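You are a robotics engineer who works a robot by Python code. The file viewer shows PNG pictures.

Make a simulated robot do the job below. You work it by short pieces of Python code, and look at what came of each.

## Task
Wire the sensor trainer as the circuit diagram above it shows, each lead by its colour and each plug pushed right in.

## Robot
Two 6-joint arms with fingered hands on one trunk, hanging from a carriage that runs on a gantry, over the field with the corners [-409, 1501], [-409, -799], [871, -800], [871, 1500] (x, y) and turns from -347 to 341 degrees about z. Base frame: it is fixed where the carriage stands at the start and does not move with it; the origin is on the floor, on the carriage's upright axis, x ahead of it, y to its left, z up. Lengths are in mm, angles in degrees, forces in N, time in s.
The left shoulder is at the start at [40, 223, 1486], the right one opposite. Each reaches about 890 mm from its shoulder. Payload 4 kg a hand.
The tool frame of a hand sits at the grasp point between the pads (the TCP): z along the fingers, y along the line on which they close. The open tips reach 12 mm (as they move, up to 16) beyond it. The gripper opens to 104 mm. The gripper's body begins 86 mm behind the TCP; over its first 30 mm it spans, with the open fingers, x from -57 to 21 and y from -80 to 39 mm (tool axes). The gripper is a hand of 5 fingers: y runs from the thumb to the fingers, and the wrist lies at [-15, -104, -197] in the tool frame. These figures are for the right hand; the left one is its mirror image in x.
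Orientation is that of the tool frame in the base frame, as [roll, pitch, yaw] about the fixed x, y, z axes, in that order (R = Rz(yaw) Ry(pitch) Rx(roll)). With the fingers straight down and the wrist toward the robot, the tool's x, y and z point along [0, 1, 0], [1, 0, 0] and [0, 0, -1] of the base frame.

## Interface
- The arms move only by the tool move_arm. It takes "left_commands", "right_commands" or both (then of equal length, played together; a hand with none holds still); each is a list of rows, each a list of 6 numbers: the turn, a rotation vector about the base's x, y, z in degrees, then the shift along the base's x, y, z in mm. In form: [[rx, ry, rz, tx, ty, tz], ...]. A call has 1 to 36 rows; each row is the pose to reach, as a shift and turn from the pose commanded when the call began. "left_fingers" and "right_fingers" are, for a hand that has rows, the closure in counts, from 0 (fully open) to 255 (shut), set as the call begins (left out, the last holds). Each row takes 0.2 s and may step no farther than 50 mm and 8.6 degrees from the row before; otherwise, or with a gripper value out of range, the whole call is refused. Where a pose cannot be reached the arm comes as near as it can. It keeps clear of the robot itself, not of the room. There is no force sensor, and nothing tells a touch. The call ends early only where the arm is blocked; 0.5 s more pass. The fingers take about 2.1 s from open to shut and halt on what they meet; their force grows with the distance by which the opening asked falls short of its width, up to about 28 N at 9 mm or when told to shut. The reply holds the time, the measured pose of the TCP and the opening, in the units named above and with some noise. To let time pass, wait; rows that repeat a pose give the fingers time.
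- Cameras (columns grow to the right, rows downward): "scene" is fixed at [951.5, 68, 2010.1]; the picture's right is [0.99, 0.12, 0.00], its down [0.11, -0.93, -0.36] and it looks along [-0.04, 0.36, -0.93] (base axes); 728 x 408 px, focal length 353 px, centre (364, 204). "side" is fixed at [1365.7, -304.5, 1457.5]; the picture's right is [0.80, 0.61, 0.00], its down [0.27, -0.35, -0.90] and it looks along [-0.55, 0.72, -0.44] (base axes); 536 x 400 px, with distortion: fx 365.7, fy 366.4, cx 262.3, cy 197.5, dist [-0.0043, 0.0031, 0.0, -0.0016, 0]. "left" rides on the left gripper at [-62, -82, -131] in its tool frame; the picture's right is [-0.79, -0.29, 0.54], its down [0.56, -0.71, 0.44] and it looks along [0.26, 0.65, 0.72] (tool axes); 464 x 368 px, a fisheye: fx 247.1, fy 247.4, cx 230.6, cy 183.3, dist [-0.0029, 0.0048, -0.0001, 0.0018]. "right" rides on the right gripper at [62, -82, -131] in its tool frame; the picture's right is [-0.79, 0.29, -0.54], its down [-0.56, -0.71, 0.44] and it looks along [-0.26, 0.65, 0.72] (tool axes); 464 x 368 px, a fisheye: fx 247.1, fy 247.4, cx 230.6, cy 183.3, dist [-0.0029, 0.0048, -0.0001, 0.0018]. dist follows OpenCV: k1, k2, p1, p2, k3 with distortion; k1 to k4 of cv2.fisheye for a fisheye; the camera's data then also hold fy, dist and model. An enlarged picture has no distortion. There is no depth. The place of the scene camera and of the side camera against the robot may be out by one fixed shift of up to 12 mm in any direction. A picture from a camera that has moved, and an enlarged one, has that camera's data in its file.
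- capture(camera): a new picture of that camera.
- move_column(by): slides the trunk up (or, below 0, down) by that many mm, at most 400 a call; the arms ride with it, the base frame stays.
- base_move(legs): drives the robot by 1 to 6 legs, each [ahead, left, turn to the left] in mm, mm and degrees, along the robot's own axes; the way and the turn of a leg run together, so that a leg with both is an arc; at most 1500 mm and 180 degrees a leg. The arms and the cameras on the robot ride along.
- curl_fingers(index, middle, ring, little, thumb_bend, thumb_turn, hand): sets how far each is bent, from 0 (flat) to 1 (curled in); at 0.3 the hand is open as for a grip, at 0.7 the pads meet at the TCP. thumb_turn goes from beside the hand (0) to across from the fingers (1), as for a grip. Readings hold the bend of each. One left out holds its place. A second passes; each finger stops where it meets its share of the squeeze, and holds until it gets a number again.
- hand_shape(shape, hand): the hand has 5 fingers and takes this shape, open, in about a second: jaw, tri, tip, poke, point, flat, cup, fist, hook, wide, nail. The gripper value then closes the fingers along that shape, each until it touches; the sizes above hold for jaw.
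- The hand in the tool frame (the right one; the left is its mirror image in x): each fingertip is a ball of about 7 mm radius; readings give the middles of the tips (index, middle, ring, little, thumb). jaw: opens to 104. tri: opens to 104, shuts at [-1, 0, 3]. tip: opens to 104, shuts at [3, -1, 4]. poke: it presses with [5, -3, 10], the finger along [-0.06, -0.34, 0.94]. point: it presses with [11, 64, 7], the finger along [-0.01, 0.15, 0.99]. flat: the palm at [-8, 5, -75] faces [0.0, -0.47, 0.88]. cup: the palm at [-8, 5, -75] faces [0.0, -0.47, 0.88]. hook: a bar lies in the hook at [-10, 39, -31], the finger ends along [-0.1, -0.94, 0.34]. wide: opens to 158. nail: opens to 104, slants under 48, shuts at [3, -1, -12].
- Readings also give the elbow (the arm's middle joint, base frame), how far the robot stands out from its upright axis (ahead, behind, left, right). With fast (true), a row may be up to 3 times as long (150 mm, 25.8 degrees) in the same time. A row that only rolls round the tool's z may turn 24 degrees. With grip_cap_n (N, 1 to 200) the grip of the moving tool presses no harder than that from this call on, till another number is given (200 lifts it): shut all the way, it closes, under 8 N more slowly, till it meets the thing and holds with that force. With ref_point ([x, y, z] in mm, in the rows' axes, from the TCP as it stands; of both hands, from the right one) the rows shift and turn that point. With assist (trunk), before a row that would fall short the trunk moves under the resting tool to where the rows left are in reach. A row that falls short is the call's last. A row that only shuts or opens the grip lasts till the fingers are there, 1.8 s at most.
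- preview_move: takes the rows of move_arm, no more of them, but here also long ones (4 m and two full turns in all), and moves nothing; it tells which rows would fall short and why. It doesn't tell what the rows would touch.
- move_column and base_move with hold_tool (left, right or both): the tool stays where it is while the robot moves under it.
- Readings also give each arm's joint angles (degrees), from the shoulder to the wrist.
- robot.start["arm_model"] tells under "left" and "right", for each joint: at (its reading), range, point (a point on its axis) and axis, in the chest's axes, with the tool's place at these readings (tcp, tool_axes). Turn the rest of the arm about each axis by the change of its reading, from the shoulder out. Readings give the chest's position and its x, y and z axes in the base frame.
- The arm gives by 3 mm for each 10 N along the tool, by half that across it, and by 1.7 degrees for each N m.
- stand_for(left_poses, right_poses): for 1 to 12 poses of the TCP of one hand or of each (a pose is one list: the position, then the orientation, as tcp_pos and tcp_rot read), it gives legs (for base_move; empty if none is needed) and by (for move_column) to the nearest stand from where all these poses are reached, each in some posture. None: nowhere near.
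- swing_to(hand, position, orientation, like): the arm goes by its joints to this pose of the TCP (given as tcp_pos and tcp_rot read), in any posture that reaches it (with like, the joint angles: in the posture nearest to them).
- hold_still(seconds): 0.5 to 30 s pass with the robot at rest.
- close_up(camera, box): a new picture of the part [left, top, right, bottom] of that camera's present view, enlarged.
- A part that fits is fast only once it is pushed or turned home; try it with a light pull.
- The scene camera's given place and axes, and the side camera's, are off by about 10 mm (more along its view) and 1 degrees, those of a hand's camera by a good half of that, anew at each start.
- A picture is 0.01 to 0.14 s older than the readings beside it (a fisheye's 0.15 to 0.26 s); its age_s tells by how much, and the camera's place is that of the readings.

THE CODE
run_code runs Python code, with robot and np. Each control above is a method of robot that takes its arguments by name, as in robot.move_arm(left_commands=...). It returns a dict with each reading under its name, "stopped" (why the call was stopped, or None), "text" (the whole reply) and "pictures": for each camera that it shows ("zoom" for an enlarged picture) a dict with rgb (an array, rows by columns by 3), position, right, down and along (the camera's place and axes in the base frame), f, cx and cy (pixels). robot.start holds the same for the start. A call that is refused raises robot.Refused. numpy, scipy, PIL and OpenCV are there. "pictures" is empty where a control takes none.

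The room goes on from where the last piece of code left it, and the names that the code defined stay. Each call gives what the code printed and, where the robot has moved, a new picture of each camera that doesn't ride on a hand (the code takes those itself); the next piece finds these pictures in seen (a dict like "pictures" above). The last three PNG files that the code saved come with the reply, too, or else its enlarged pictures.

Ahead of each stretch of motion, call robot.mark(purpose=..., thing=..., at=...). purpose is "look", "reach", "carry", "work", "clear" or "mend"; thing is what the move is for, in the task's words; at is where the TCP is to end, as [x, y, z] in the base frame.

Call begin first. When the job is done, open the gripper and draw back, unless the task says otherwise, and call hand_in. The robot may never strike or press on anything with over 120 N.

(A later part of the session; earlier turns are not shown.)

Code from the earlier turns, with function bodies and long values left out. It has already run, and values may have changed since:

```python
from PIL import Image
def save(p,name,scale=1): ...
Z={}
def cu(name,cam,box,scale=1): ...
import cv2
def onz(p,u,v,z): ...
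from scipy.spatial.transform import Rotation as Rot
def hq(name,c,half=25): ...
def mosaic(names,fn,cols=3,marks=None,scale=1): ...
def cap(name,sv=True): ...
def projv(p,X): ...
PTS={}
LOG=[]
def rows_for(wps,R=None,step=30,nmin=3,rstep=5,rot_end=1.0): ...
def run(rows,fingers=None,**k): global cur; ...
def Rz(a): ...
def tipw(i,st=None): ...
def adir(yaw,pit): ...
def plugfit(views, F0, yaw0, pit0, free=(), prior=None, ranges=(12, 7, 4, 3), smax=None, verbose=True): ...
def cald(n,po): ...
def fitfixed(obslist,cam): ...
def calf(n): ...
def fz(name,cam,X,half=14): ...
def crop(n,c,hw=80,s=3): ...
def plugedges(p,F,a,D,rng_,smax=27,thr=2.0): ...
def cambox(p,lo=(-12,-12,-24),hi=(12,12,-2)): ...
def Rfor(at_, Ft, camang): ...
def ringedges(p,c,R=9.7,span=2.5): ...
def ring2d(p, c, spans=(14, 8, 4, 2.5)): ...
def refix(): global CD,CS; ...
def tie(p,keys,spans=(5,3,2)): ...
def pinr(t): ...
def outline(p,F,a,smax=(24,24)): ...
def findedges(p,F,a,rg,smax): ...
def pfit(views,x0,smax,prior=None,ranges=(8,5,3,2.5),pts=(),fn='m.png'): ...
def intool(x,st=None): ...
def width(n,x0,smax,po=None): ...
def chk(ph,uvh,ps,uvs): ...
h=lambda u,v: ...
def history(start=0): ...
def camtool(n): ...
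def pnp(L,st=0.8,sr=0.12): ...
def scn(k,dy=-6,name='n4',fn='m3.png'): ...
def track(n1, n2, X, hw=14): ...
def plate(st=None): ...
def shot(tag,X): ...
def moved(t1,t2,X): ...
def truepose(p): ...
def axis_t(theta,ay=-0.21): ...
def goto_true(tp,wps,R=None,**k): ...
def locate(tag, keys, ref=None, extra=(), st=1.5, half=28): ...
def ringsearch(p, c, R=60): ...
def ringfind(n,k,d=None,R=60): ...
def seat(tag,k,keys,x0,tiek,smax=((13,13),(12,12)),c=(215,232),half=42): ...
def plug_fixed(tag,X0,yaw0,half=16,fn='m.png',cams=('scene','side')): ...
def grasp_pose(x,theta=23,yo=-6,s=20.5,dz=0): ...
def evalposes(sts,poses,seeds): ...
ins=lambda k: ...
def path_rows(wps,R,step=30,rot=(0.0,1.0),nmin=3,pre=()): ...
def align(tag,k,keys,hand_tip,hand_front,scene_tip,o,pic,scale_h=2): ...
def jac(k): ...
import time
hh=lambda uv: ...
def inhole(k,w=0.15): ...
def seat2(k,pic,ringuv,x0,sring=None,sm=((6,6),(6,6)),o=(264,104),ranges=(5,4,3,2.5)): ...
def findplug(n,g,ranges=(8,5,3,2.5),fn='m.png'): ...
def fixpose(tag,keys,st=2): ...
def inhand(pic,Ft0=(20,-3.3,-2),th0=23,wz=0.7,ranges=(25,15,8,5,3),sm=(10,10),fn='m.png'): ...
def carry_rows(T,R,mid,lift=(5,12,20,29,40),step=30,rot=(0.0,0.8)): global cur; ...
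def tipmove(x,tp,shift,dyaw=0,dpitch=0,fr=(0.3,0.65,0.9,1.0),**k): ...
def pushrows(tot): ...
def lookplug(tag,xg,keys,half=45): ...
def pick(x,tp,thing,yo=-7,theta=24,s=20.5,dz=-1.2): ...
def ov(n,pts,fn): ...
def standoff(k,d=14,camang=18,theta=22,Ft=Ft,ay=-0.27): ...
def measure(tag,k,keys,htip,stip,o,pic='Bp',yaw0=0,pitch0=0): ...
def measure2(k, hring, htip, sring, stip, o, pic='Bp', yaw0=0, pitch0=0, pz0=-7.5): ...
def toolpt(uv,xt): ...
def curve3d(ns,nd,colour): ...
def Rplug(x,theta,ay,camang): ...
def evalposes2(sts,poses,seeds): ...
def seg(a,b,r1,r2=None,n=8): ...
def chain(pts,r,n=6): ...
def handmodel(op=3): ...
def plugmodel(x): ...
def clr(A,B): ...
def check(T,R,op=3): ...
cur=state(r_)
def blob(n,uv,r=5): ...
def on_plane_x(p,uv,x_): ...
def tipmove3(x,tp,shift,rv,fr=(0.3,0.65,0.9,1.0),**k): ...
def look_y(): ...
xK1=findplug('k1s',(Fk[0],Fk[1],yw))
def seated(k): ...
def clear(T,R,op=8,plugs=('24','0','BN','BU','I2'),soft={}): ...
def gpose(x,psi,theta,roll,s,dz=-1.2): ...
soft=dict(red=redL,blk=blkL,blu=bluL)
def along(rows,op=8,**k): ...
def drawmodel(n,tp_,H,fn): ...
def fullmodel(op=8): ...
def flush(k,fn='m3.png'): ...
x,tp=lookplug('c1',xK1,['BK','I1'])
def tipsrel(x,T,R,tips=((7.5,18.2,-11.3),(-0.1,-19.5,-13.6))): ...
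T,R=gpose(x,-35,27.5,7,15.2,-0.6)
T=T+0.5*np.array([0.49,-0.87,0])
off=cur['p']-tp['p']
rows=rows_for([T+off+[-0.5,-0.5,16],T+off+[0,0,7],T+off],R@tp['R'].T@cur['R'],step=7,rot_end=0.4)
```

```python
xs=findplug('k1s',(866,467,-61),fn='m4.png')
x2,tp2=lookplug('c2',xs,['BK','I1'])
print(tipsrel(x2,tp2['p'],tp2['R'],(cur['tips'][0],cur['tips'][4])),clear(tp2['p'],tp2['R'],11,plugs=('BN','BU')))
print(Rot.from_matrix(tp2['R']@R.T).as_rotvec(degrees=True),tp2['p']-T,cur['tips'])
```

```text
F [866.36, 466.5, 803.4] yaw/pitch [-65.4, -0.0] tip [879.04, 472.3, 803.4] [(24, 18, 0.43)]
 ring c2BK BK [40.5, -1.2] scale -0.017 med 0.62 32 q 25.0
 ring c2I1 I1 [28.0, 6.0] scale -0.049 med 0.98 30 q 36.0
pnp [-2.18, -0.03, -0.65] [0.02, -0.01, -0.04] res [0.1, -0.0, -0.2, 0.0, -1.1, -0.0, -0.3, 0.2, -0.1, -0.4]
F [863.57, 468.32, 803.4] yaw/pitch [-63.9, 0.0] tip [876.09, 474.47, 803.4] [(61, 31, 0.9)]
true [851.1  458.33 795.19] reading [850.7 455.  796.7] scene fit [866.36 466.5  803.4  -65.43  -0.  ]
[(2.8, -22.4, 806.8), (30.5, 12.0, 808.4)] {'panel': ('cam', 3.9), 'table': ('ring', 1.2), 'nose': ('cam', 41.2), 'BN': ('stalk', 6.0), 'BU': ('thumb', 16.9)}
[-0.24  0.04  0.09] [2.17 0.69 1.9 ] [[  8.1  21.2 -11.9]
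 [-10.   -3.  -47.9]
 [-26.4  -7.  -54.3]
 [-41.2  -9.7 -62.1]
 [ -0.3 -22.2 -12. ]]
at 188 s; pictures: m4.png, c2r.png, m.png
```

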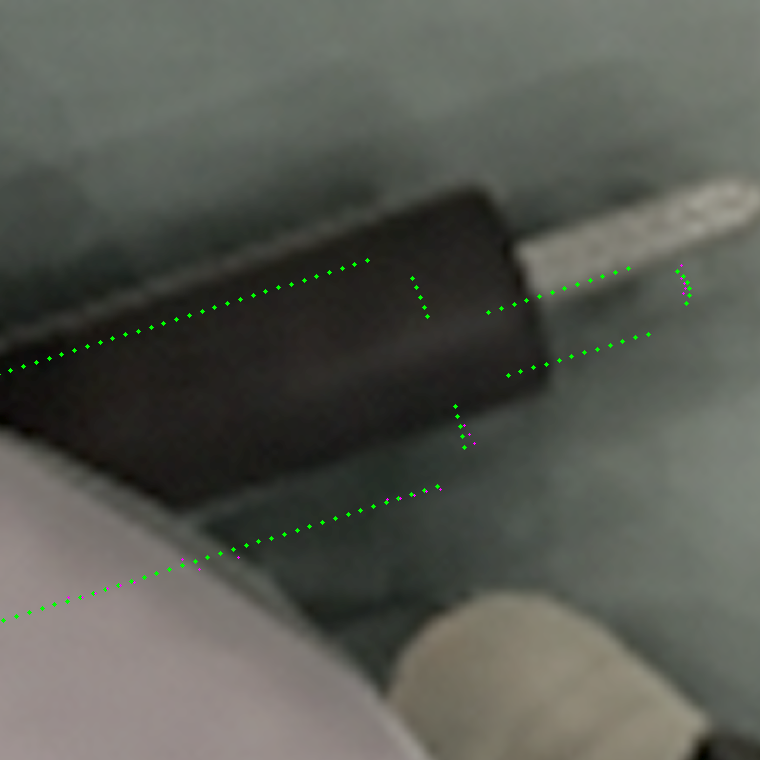

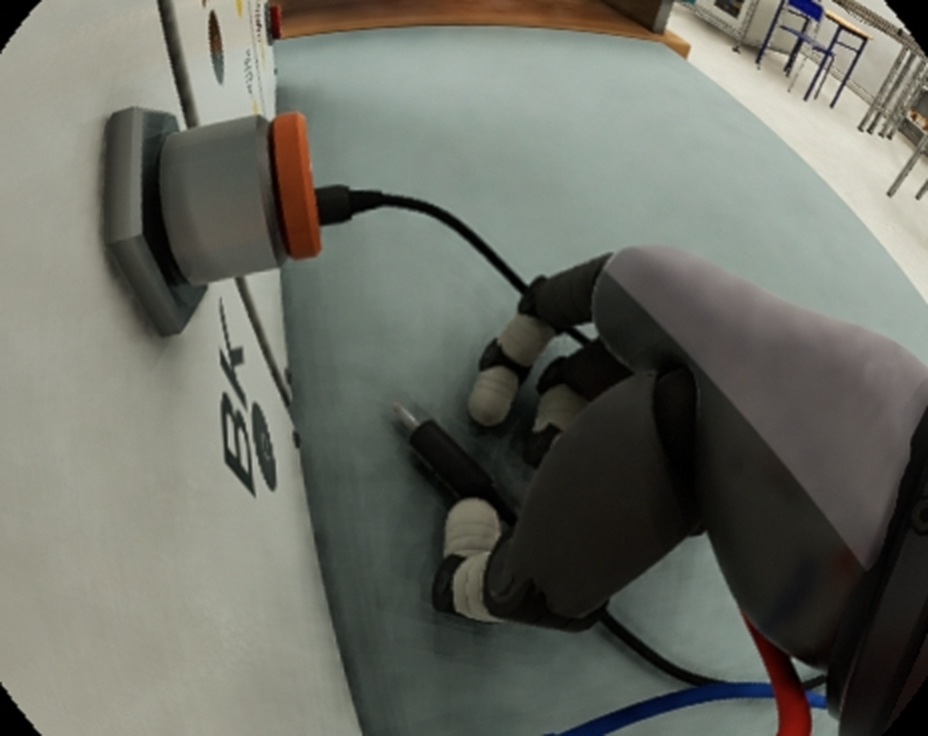

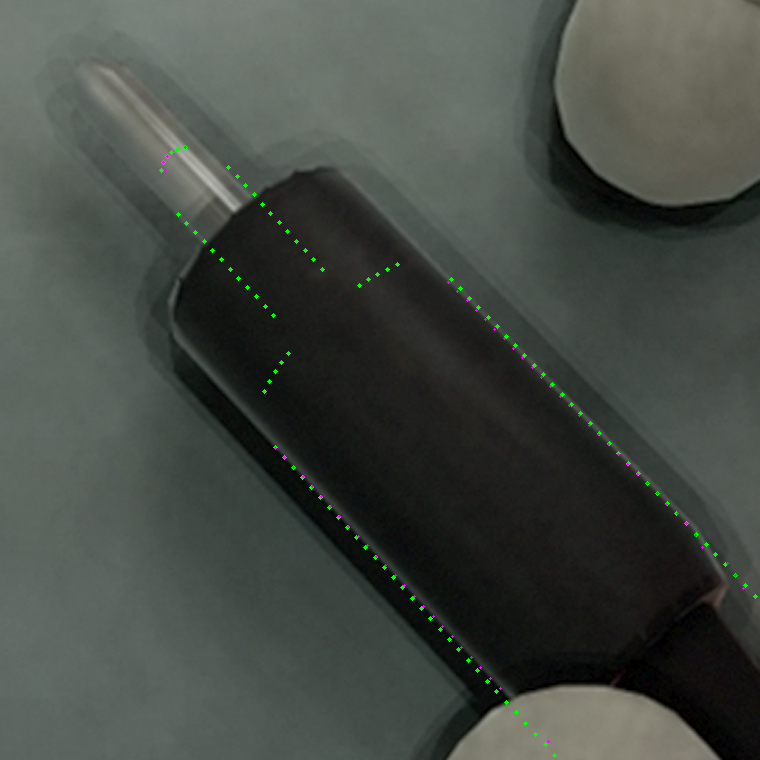

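```python
p=cald('c2p','c2');p['skip']=(1,);g0=x2.copy();g0[:3]+=6.8*adir(x2[3],0)
x2=pfit([p],g0,[(26,26)],prior=lambda x:[(x[2]-803.4)/0.02,x[4]/0.05],ranges=(8,4,3))
print(tipsrel(x2,tp2['p'],tp2['R'],(cur['tips'][0],cur['tips'][4])))
for r_ in LOG[-14:]: print(r_[1]['w'],r_[1]['tips'][1:4].tolist())
Cc=tp2['p']+tp2['R']@[65,-90.5,-148.7];print(Cc)
fz('ca','scene',Cc+[0,-5,-20],12);fz('cb','side',Cc+[0,-10,-20],16)
drawmodel('ca',tp2,fullmodel(0),'m.png');drawmodel('cb',tp2,fullmodel(0),'m2.png')
fz('cf','side',cur['p']+[0,-30,20],20);im=Z['cf']['rgb'];Image.fromarray((255*(im/255.)**0.6).astype(np.uint8)).resize((1072,792),Image.BICUBIC).save('m3.png')
```

```text
F [869.82, 471.74, 803.4] yaw/pitch [-62.6, 0.0] tip [882.21, 478.15, 803.4] [(85, 55, 0.84)]
[(10.4, -22.5, 806.8), (37.4, 12.5, 808.4)]
23.1 [[-9.2, -4.5, -46.8], [-25.8, -7.1, -55.5], [-41.8, -9.8, -61.8]]
23.1 [[-9.2, -4.5, -46.8], [-25.8, -7.1, -55.5], [-41.8, -9.8, -61.8]]
23.4 [[-9.2, -4.5, -46.8], [-25.8, -7.1, -55.5], [-41.8, -9.8, -61.8]]
10.0 [[-10.3, -2.8, -49.1], [-26.1, -6.9, -58.1], [-41.8, -9.6, -64.7]]
7.7 [[-9.4, -2.5, -58.0], [-26.7, -4.7, -64.9], [-43.1, -8.1, -69.8]]
6.5 [[-9.4, -2.5, -58.0], [-26.7, -4.7, -64.9], [-43.1, -8.1, -69.8]]
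6.5 [[-9.4, -2.5, -58.0], [-26.7, -4.7, -64.9], [-43.1, -8.1, -69.8]]
6.5 [[-9.4, -2.5, -58.0], [-26.7, -4.7, -64.9], [-43.1, -8.1, -69.8]]
5.8 [[-9.4, -2.5, -58.0], [-26.7, -4.7, -64.9], [-42.9, -6.8, -71.5]]
4.3 [[-9.4, -2.5, -58.0], [-26.7, -4.7, -64.9], [-42.9, -6.8, -71.5]]
3.9 [[-9.8, -1.7, -58.6], [-27.5, -3.4, -66.2], [-42.9, -6.8, -71.5]]
23.3 [[-10.8, -3.7, -47.8], [-26.4, -7.0, -54.3], [-42.4, -8.5, -62.0]]
23.7 [[-10.0, -3.0, -47.9], [-26.4, -7.0, -54.3], [-41.2, -9.7, -62.1]]
27.7 [[-10.0, -3.0, -47.9], [-26.4, -7.0, -54.3], [-41.2, -9.7, -62.1]]
[789.07 492.44 966.99]
at 188 s; pictures: m.png, m2.png, m3.png
```

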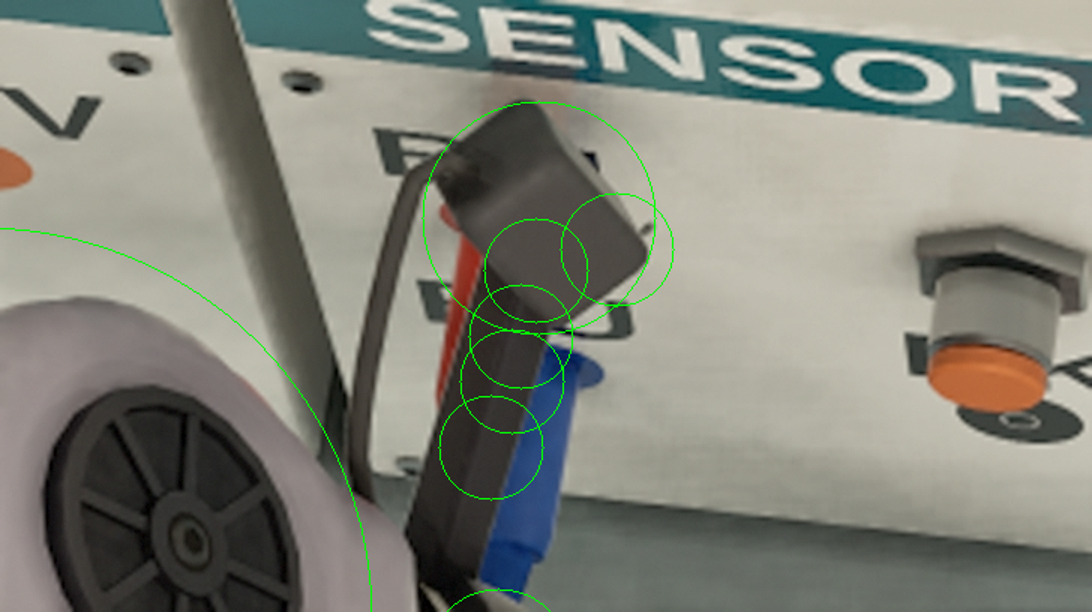

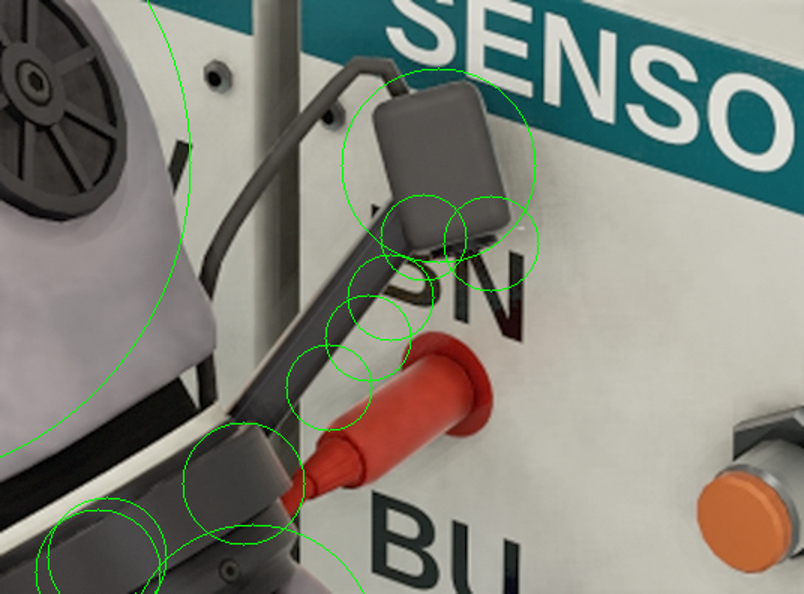

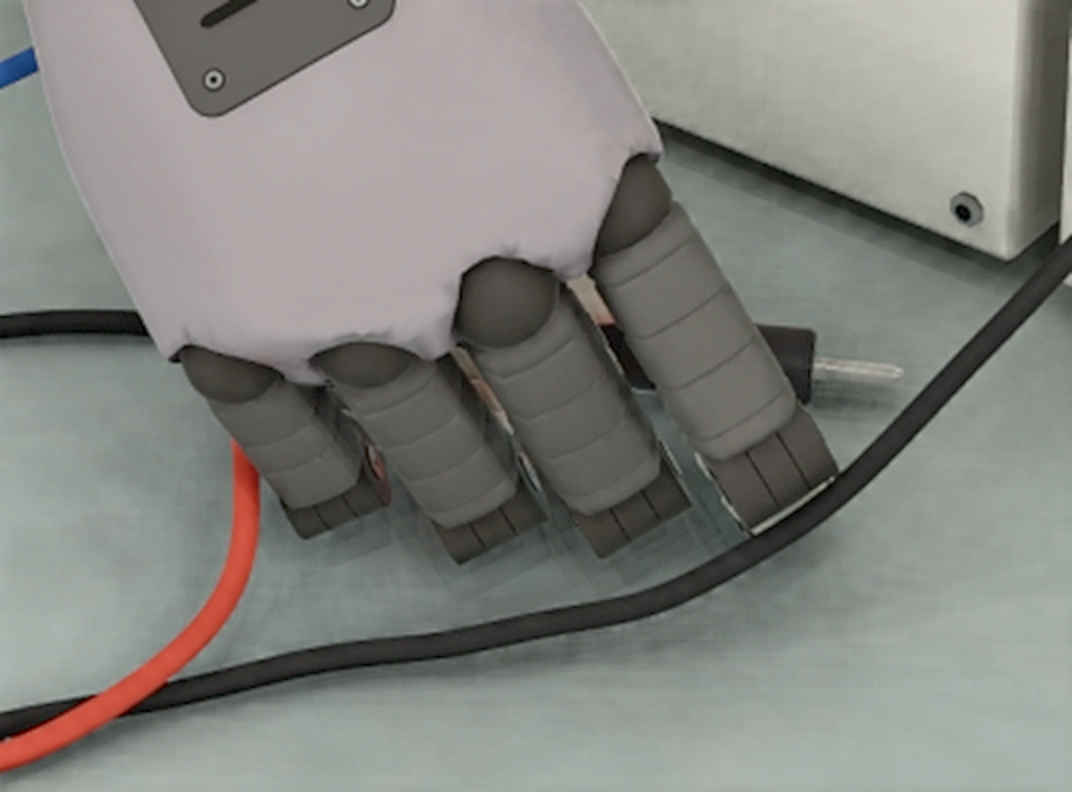

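```python
ref=[float(v) for v in cur['R']@cur['tips'][4]]
rows=[[0,0,1.8,1.5,3,0.5],[0,0,3.2,5.3,5.3,0.2],[0,0,3.2,8.4,6.7,-0.4],[0,0,1.2,9.7,4,-0.7],[0,0,-1.3,11,1.2,-0.7],[0,0,-3,11.8,-1.0,-0.7]]
robot.mark(purpose='reach',thing='second black plug',at=[float(v) for v in cur['p']+[11,-2,-1]])
run(rows,ref_point=ref)
time.sleep(0.4)
hq('Yp',(222,228),45);save(Z['Yp'],'m2.png',2);cu('cs','scene',[290,185,390,260])
```

```text
t 189.5 p [861.8 457.8 796.1] rot [-172.6, -26.6, 49.2] w 27.3 tips [  8.3  20.1 -11.5] [  1.8 -22.8 -13.4] q [ 26.  15.   0.  37. -28. -66. 147.] chest z 1383.9 stopped None
  ! right joints allow a turn about the tool's z of: [30.0, -90.0]
cs (408, 728, 3) 1922.2 494.6 103.4
at 190 s; pictures: scene, side, m2.png, cs.png
```

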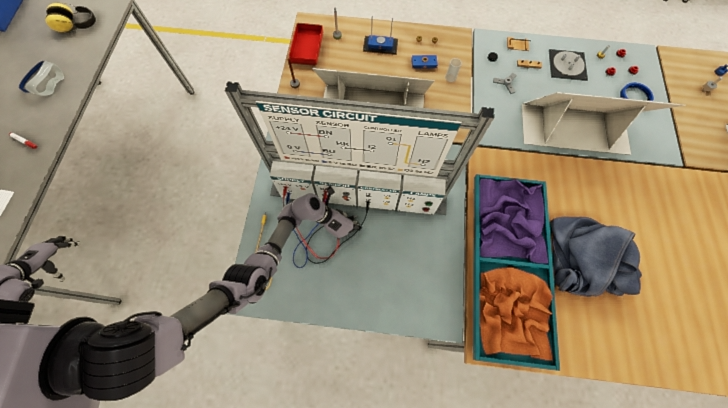

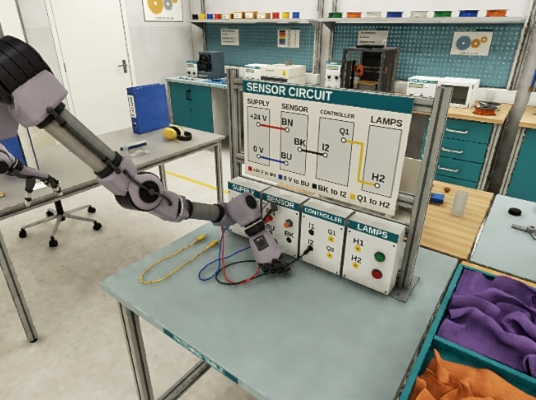

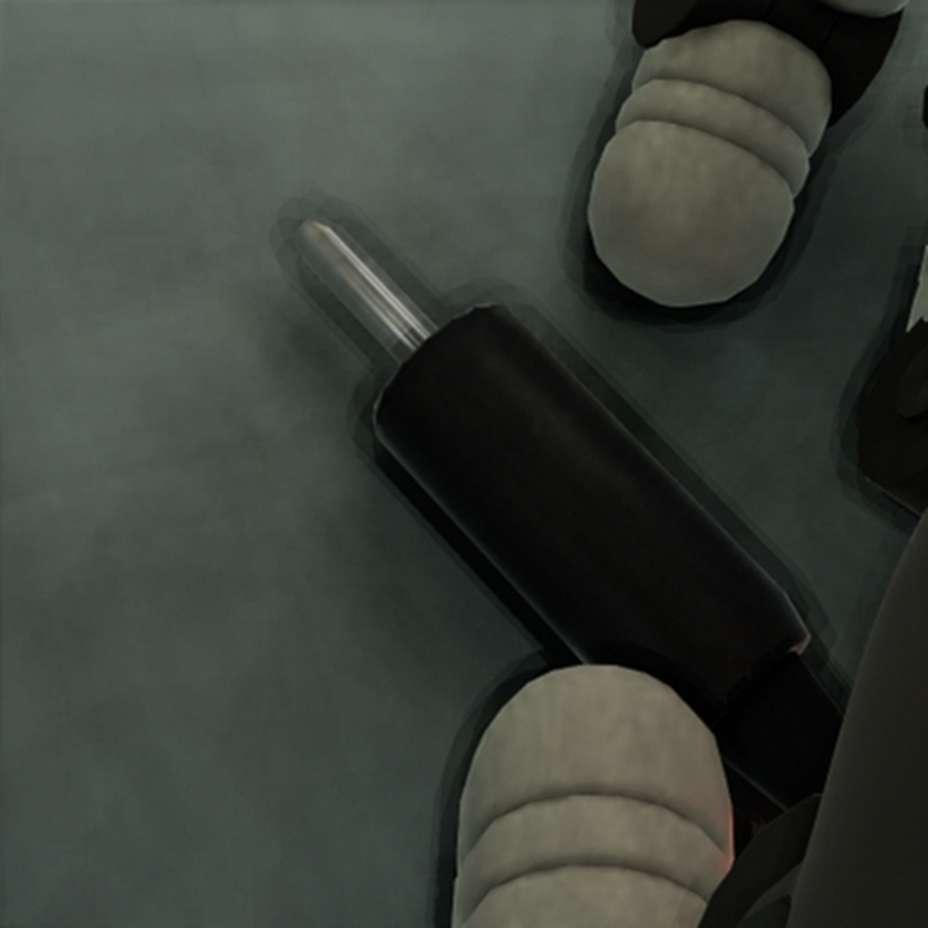

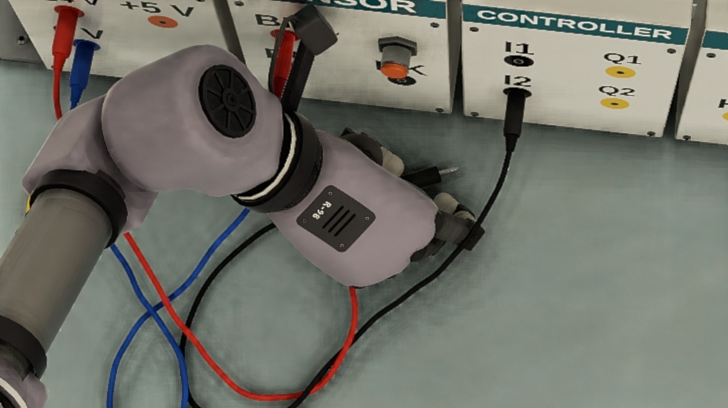

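```python
cap('c3r',False);hq('c3p',(222,228),45);fixpose('c3',['BK','I1']);p=cald('c3p','c3');p['skip']=(1,);tp3=truepose(p)
Fk=onz(p,*hh((442,368)),803.4);Tk=onz(p,*hh((308,225)),803.4);print(Fk,Tk)
x3=pfit([p],np.r_[Fk,-66,0],[(26,26)],prior=lambda x:[(x[2]-803.4)/0.02,x[4]/0.05],ranges=(12,8,4,3))
print(tp3['p'],tipsrel(x3,tp3['p'],tp3['R'],(cur['tips'][0],cur['tips'][4])),clear(tp3['p'],tp3['R'],11,plugs=('BN','BU')))
print(Rot.from_matrix(tp3['R']).as_euler('xyz',degrees=True),Rot.from_matrix(Rz(-3)@R).as_euler('xyz',degrees=True))
fz('cf','side',cur['p']+[0,-30,20],20);im=Z['cf']['rgb'];Image.fromarray((255*(im/255.)**0.6).astype(np.uint8)).resize((1072,792),Image.BICUBIC).save('m3.png')
```

```text
ring c3BK BK [45.2, -23.0] scale 0.031 med 0.33 33 q 27.0
 ring c3I1 I1 [35.1, -37.4] scale 0.185 med 0.42 29 q 29.0
pnp [-3.53, 1.89, 1.67] [0.15, -0.02, -0.38] res [0.8, -0.2, -1.3, 0.4, -1.8, 0.9, 0.8, 1.3, -0.1, -3.2]
[875.8  469.47 803.4 ] [888.66 475.06 803.4 ]
F [876.07, 469.67, 803.4] yaw/pitch [-66.2, -0.0] tip [888.83, 475.3, 803.4] [(41, 40, 0.08)]
[862.45 461.16 793.1 ] [(3.5, -20.1, 804.7), (30.0, 14.1, 808.4)] {'panel': ('cam', -1.2), 'table': ('ring', -1.0), 'nose': ('cam', 30.2), 'BN': ('cuff', 2.9), 'BU': ('thumb', 27.6)}
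[-172.59  -26.43   49.42] [-172.19  -26.29   48.52]
at 190 s; pictures: m.png, m3.png
```

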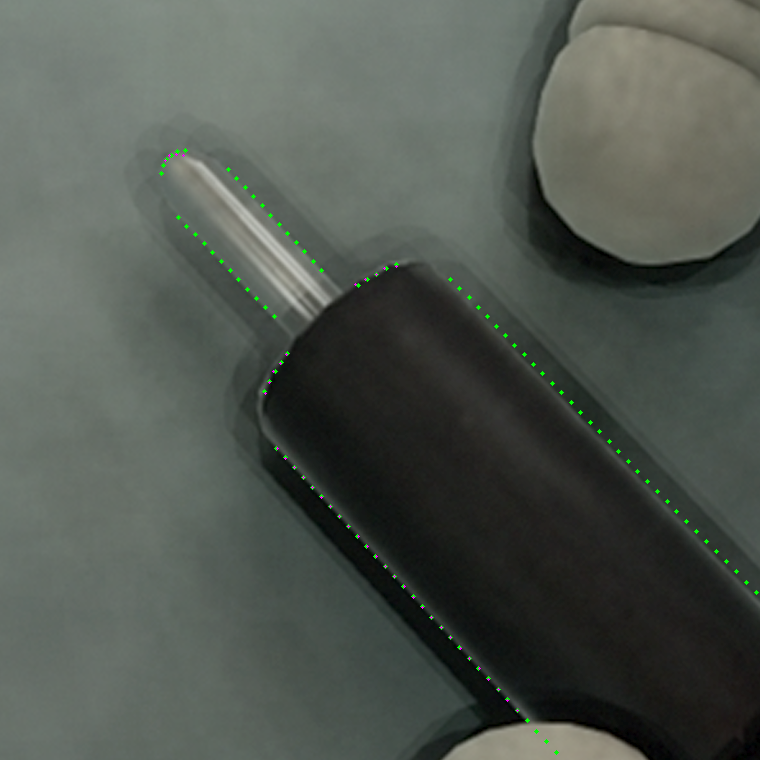

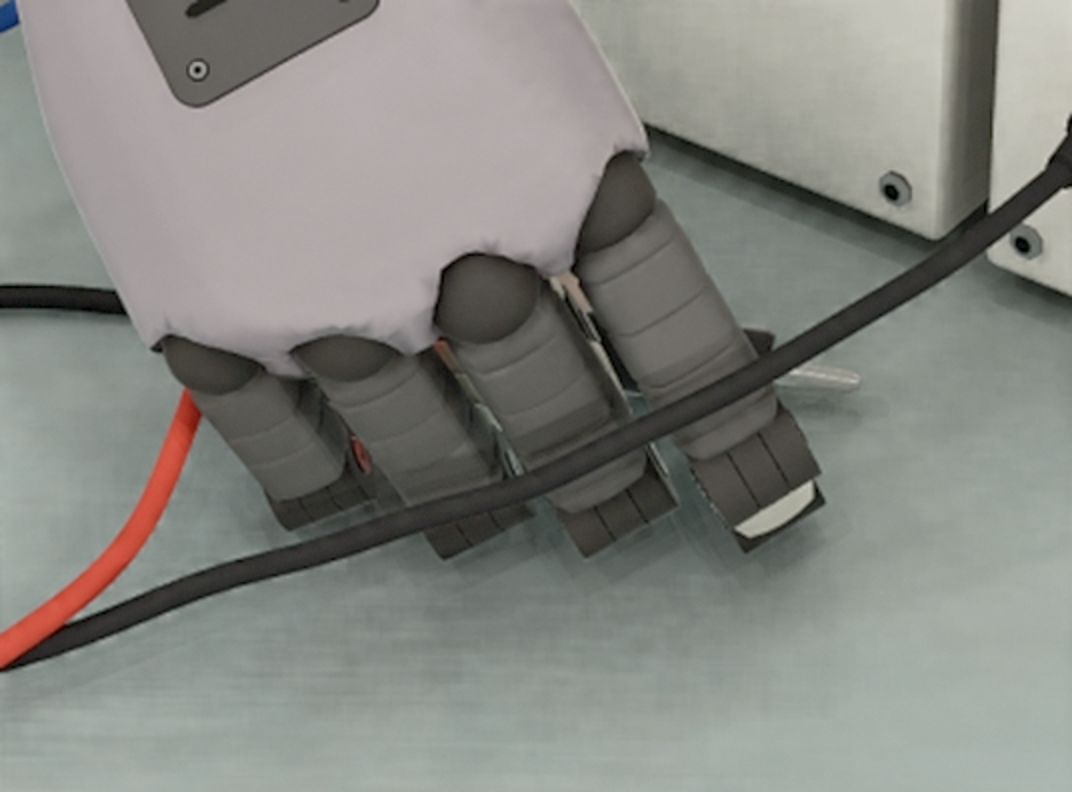

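```python
run([[0,0,0,0,-0.8,0],[0,0,0,0,-1.8,0],[0,0,0,0,-2.8,0.2],[0,0,0,0,-3.2,0.6],[0,0,0,0,-3.2,0.6]],fingers=255,grip_cap_n=7)
time.sleep(0.5)
hq('Yp',(222,228),45);save(Z['Yp'],'m2.png',2);cu('cs','scene',[290,185,390,260])
```

```text
t 191.4 p [860.4 452.2 794.1] rot [-172.5, -26.3, 48.9] w 7.6 tips [  6.2   8.1 -11.4] [  1.  -14.3 -13.9] q [ 25.  15.   0.  39. -27. -67. 147.] chest z 1383.9 stopped None
  ! right joints allow a turn about the tool's z of: [40.0, -100.0]
cs (408, 728, 3) 1922.2 494.6 103.4
at 191 s; pictures: scene, side, m2.png, cs.png
```

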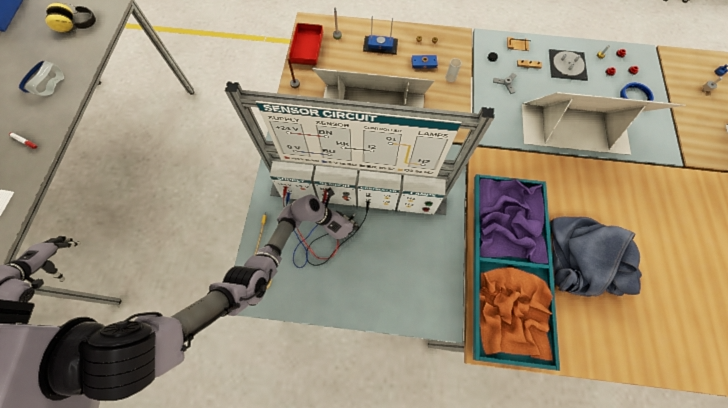

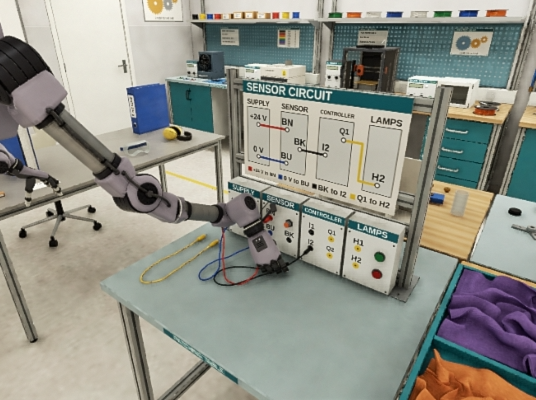

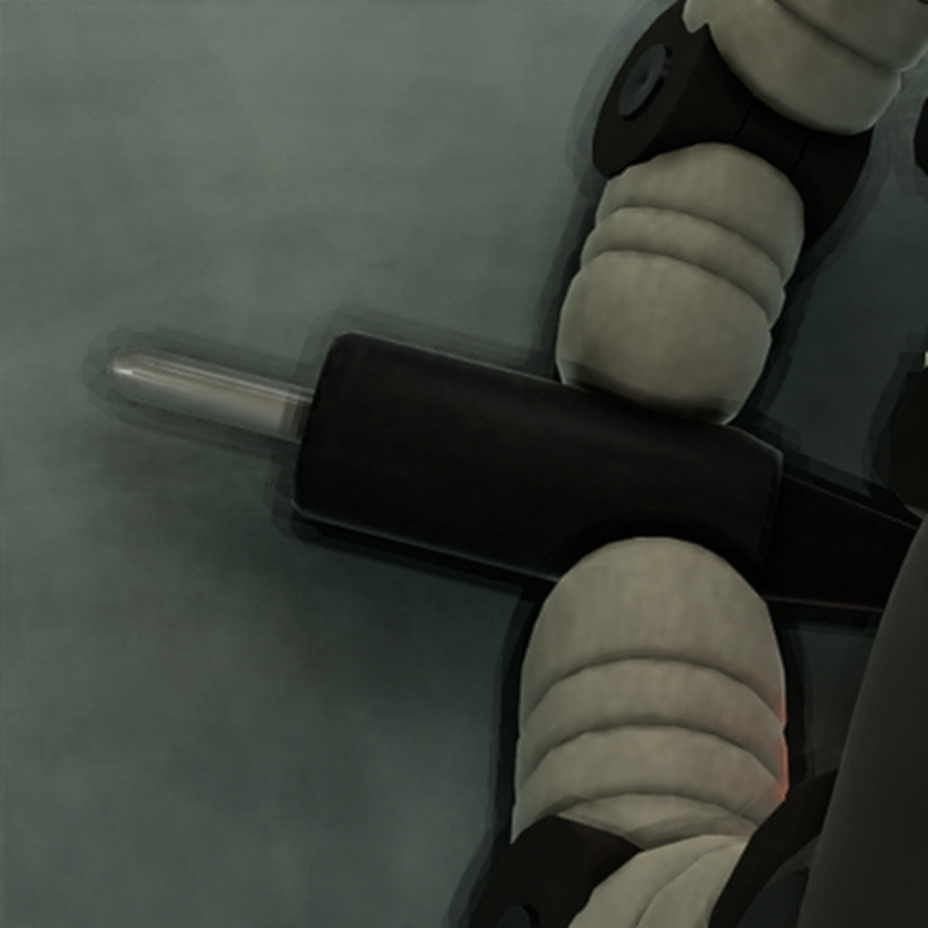

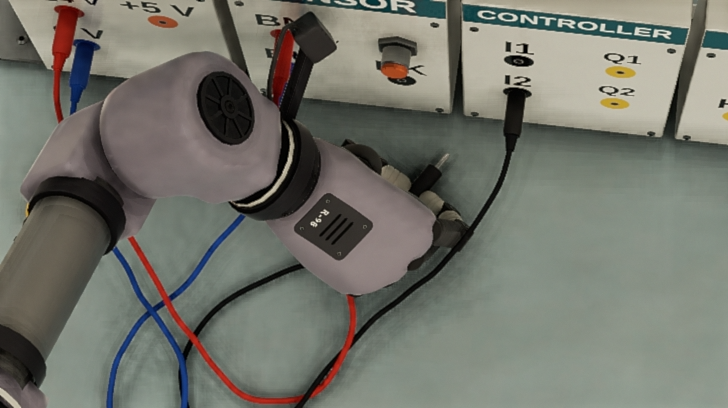

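```python
Ft_,a_=inhand('Yp',Ft0=(25,-2.5,2),th0=27)
T,R=standoff('BK',14,19,theta=22.5,Ft=np.array([25.2,-3,0.2]),ay=-0.19);T=T+[-0.8,-2,1.5];print(T,Rot.from_matrix(R).as_euler('xyz',degrees=True))
c0=cur['p']
rows=path_rows([c0+[0,-2,12],c0+[-3,-4,30],np.r_[T[0]+2,T[1]-8,T[2]-2],T],R,step=11,rot=(0.1,0.9))
along(rows,0,plugs=('BN','BU','I2'),soft=soft);print(clear(T+[0,28,0],R,0))
print(robot.preview_move(right_commands=rows)['text'][:60])
```

```text
F [875.05, 468.56, 803.42] yaw/pitch [-33.1, -1.5] tip [882.66, 480.25, 803.06] [(37, 36, 0.27)]
in tool F [22.92, -1.22, 1.86] axis [0.876, -0.079, 0.475] theta 28.5 pinch [3.5, 0.52, -8.67]
[844.38 459.26 850.9 ] [-169.39  -20.23   75.17]
[860. 451. 799.] {'panel': ('cam', 8.3), 'table': ('ring', 5.1), 'BN': ('cuff', 12.4), 'red': ('back', -7.7), 'blk': ('back', -3.9)}
[860. 450. 807.] {'panel': ('cam', 11.5), 'table': ('ring', 13.2), 'red': ('back', -9.0), 'blk': ('back', -6.5)}
[859. 449. 816.] {'red': ('lit', -8.2), 'blk': ('back', -6.7)}
[857. 448. 827.] {'red': ('lit', -5.3), 'blk': ('back', 1.8)}
[852. 449. 838.] {'red': ('lit', 5.1), 'blk': ('back', 11.8)}
[848. 450. 847.] {'red': ('lit', 13.1)}
[845. 453. 850.] {}
[844. 459. 851.] {}
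{'panel': ('cam', 11.8), 'table': ('index', 59.0), 'nose': ('thbase', 15.9), '24': ('wrist', 130.8), '0': ('thumb', 158.2), 'BN': ('thbase', 14.4), 'BU': ('thumb', 25.0), 'I2': ('back', 23.6)}
every row is in reach
right fingertips at the last pose, as
at 191 s; pictures: scene, side, m.png
```

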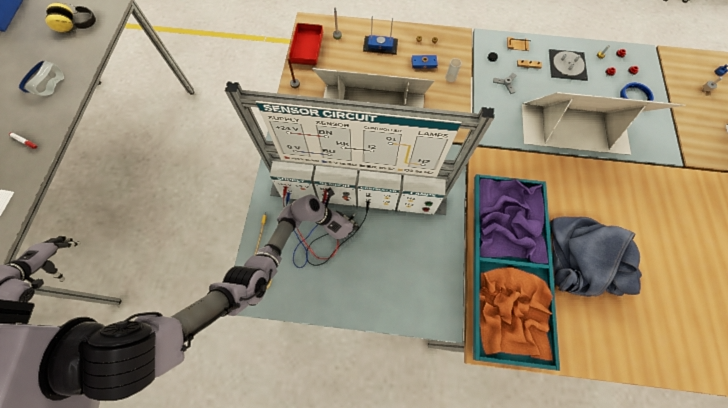

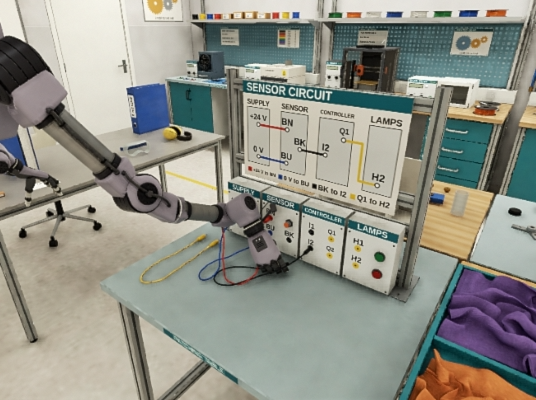

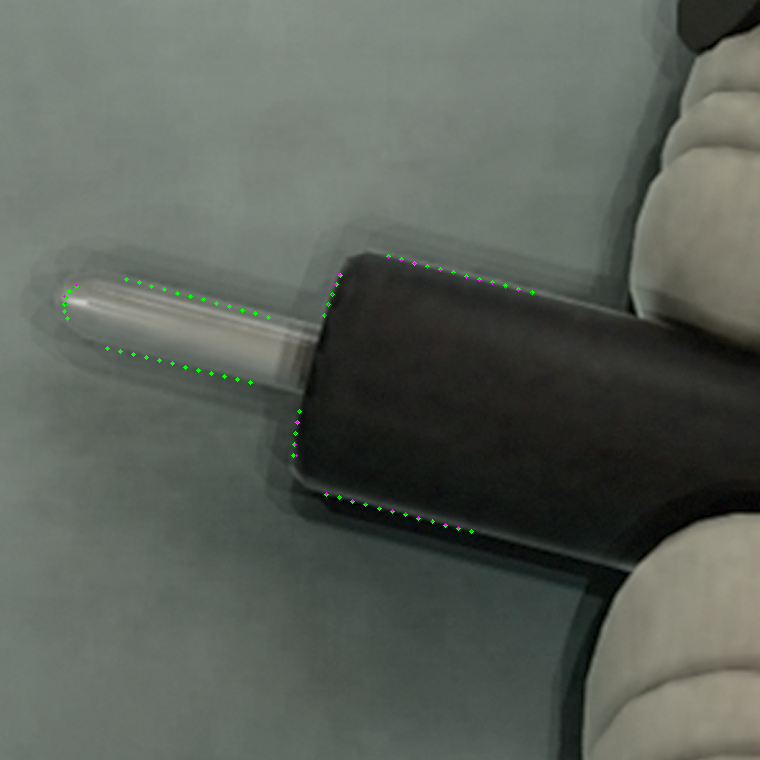

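```python
T,R=standoff('BK',14,19,theta=24,Ft=np.array([23.4,-2,0.3]),ay=-0.14);T=T+[-0.8,-2,1.0];print(T,Rot.from_matrix(R).as_euler('xyz',degrees=True))
rows=path_rows([c0+[-2,-1,10],c0+[-9,-1,26],np.r_[T[0]+1,T[1]-8,T[2]-3],T],R,step=10,rot=(0.1,0.9))
along(rows,0,plugs=('BN','BU','I2'),soft=soft);print(clear(T+[0,28,0],R,0))
print(robot.preview_move(right_commands=rows)['text'][:60])
robot.mark(purpose='carry',thing='second black plug to socket BK',at=[float(v) for v in T])
run(rows,fingers=255,grip_cap_n=12)
time.sleep(0.4)
cap('b0');hq('Bp',(200,232),38);save(Z['Bp'],'m2.png',2);o=scn('BK',-12)
```

```text
[844.82 461.19 850.54] [-168.81  -22.13   77.56]
[860. 452. 798.] {'panel': ('cam', 7.8), 'table': ('ring', 4.2), 'BN': ('cuff', 11.7), 'red': ('back', -8.5), 'blk': ('back', -3.1)}
[858. 451. 804.] {'panel': ('cam', 10.7), 'table': ('ring', 10.6), 'red': ('back', -6.3), 'blk': ('back', -3.8)}
[855. 451. 812.] {'red': ('back', -9.7), 'blk': ('back', -4.3)}
[851. 451. 820.] {'red': ('lit', -8.5), 'blk': ('back', -0.4)}
[849. 451. 830.] {'red': ('lit', -5.0), 'blk': ('back', 6.7)}
[847. 452. 840.] {'red': ('lit', 4.6)}
[846. 453. 846.] {'red': ('lit', 12.3)}
[845. 456. 849.] {}
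[845. 461. 851.] {}
{'panel': ('cam', 13.3), 'table': ('ring', 57.5), 'nose': ('thbase', 16.1), '24': ('wrist', 133.9), '0': ('thumb', 158.8), 'BN': ('thbase', 15.9), 'BU': ('thumb', 25.3), 'I2': ('back', 21.6)}
every row is in reach
right fingertips at the last pose, as 
t 193.7 p [845.6 459.6 849. ] rot [-168.6, -21.9, 77.3] w 5.2 tips [  6.2   8.1 -11.4] [ -1.5 -12.9 -13.1] q [ 11.  22.   0.  70.  -9. -68. 112.] chest z 1383.8 stopped None
  ! right joints allow a turn about the tool's z of: [80.0, -70.0]
crop origin [264 104]
at 194 s; pictures: scene, side, b0.png, m2.png, m3.png
```

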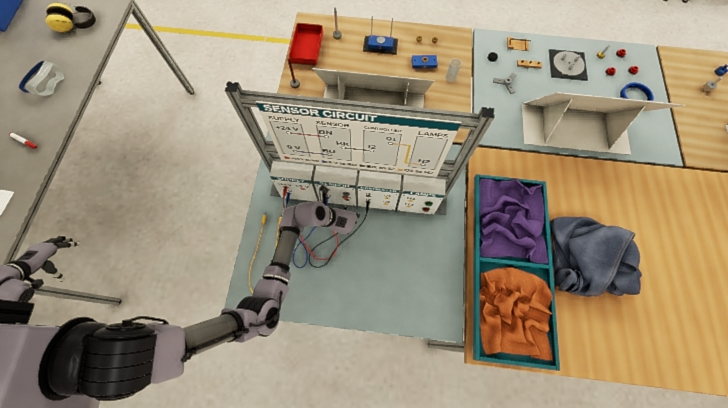

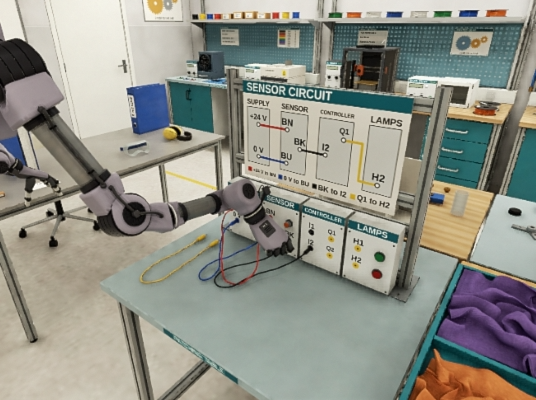

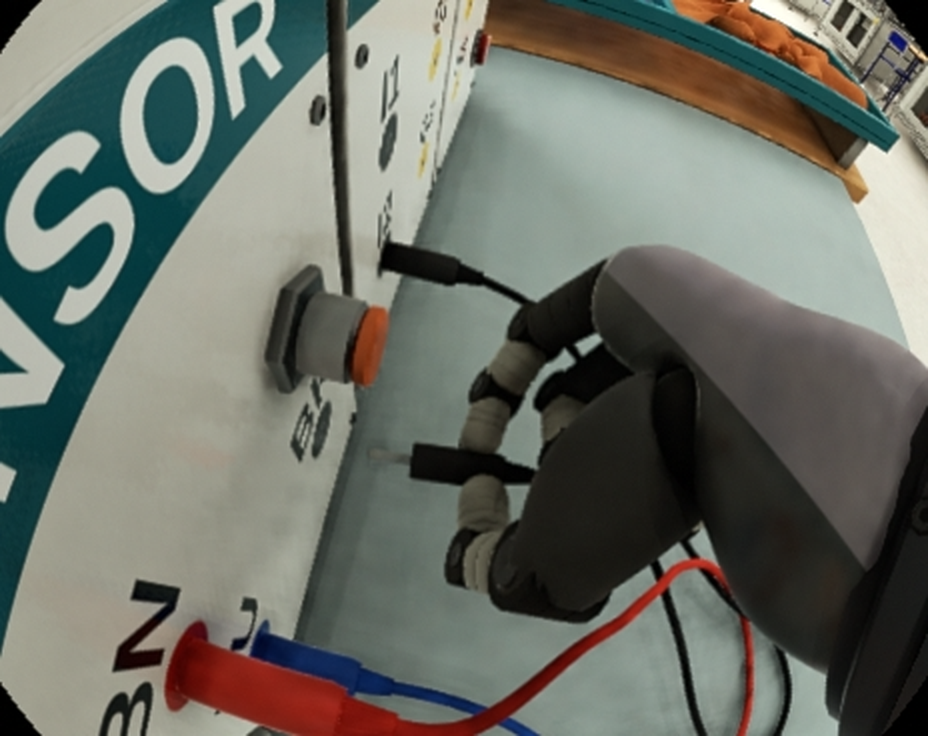

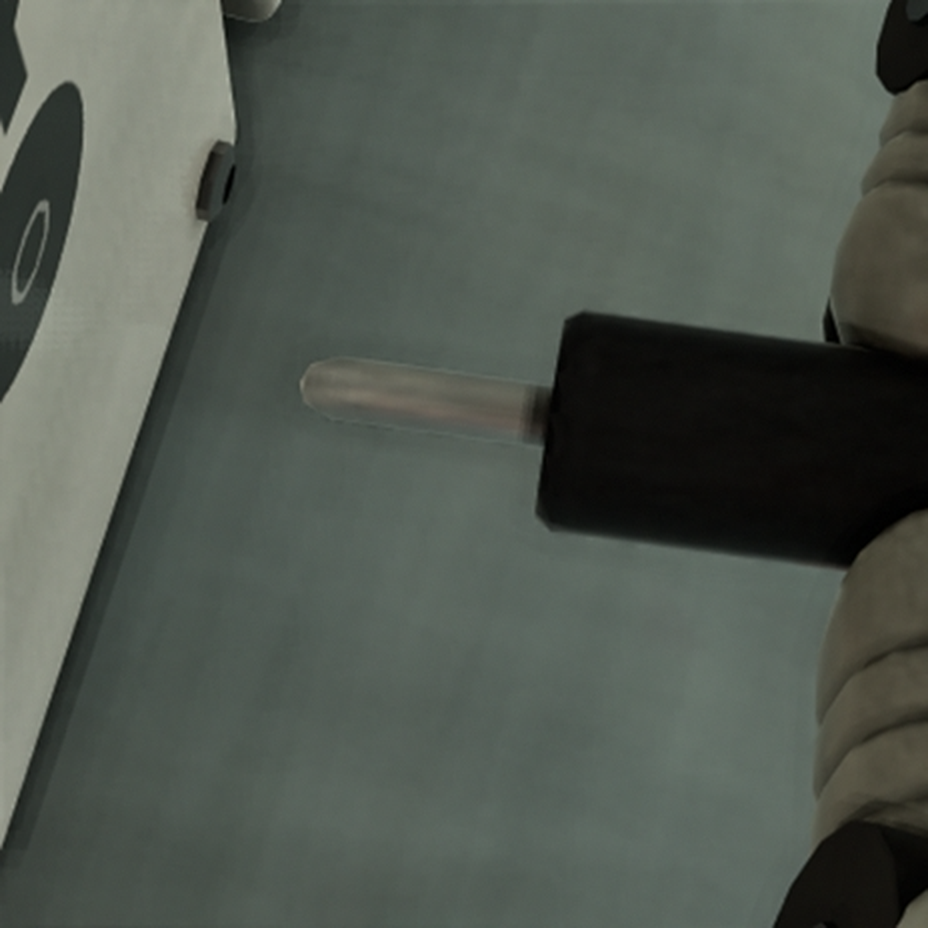

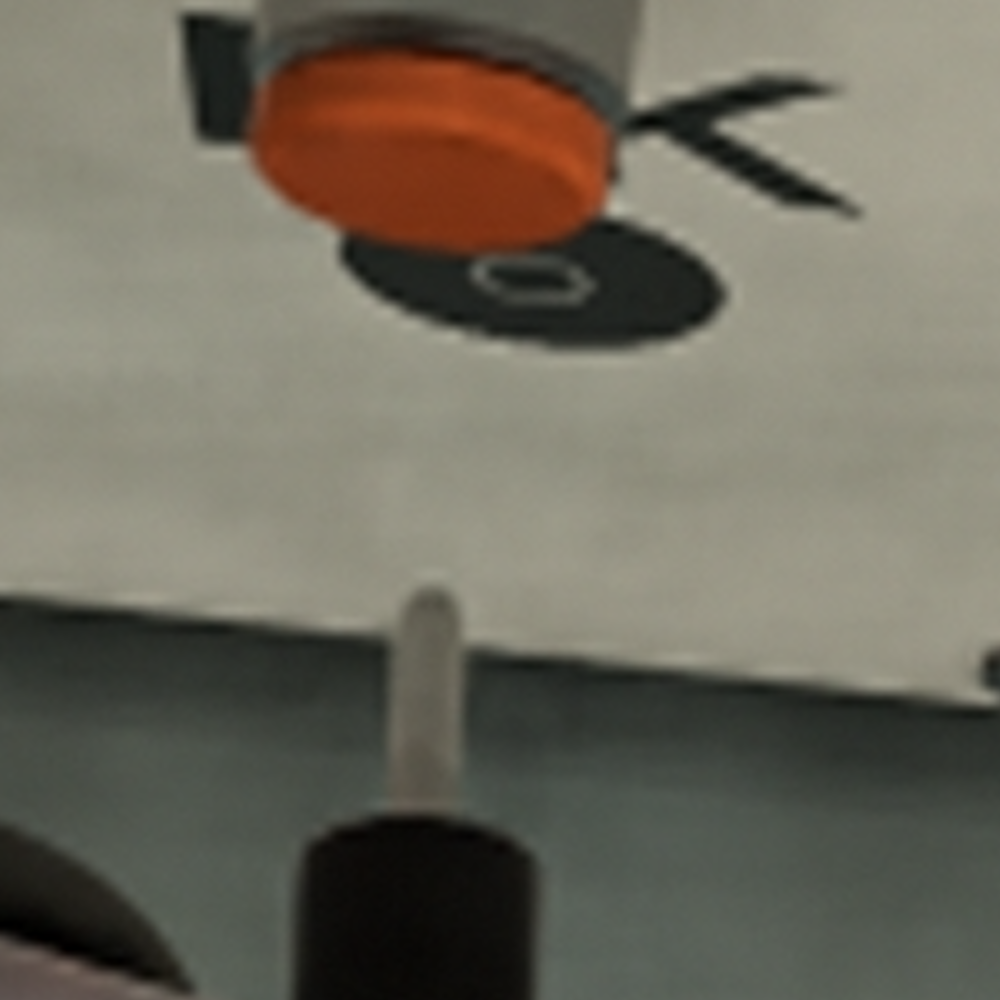

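```python
x,tp=measure2('BK',(31,251),(301,385),(532,280),(431,585),o,yaw0=8,pitch0=0)
print(x,jac('BK'),cur['p']-T)
```

```text
pnp [-1.0, -1.43, -0.11] [0.01, -0.0, 0.0] res [-0.0, -0.0, -0.3, -0.5, -0.0, 0.1, -0.0, 0.0]
tip-socket: both [ -3.17 -16.05  -1.84] [0.36 0.36] lateral [ -3.11 -16.25  -2.75] vertical [ -4.18 -16.67   0.77]
F [846.43, 482.51, 856.29] yaw/pitch [5.8, -0.2] tip [845.02, 496.39, 856.25] [(40, 28, 0.77)]
in tool F [22.18, -4.05, 2.4] axis [0.879, -0.242, 0.412] theta 25.1 pinch [3.5, 1.09, -6.34]
hand-only tip-socket [ -3.29 -16.32  -2.19] true [846.1  460.88 849.48] reading [845.6 459.6 849. ]
[846.62 482.58 855.74   5.81  -0.17] [[20.2, 2.2], [2.6, -18.9], [-0.8, -7.5]] [ 0.78 -1.59 -1.54]
at 194 s; pictures: m.png
```

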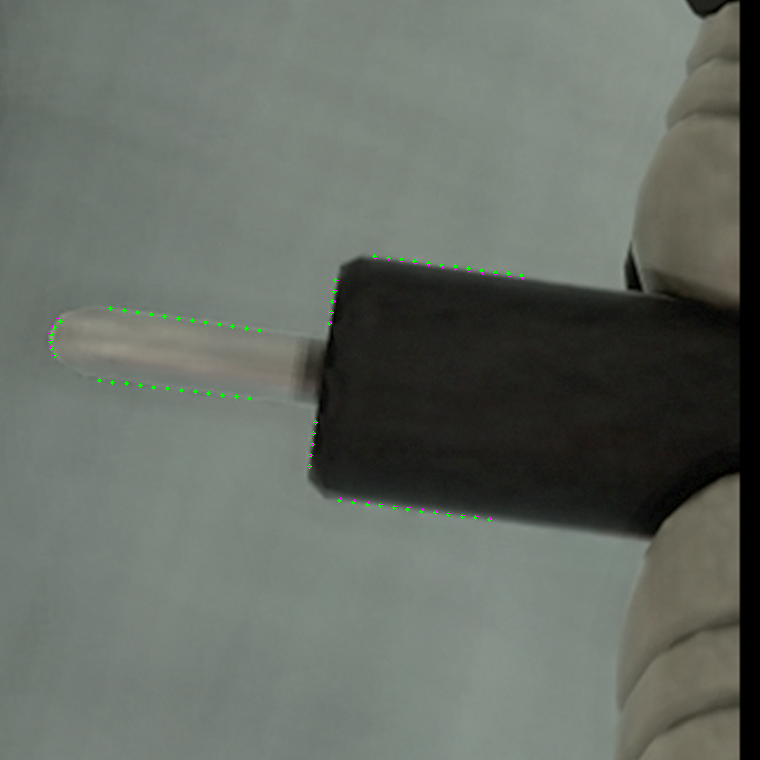

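```python
tipmove(x,tp,(3.4,12.2,1.5),dyaw=-5.8)
time.sleep(0.4)
hq('Bp',(200,232),38);save(Z['Bp'],'m2.png',2);o=scn('BK',-6)
```

```text
t 195.0 p [844.9 471.8 851.7] rot [-168.5, -21.9, 71.5] w 5.1 tips [  6.2   8.1 -11.4] [ -1.5 -12.9 -13.1] q [ 16.  20.   0.  65. -12. -70. 117.] chest z 1383.8 stopped None
  ! right joints allow a turn about the tool's z of: [70.0, -80.0]
crop origin [264 104]
at 195 s; pictures: scene, side, m2.png, m3.png
```

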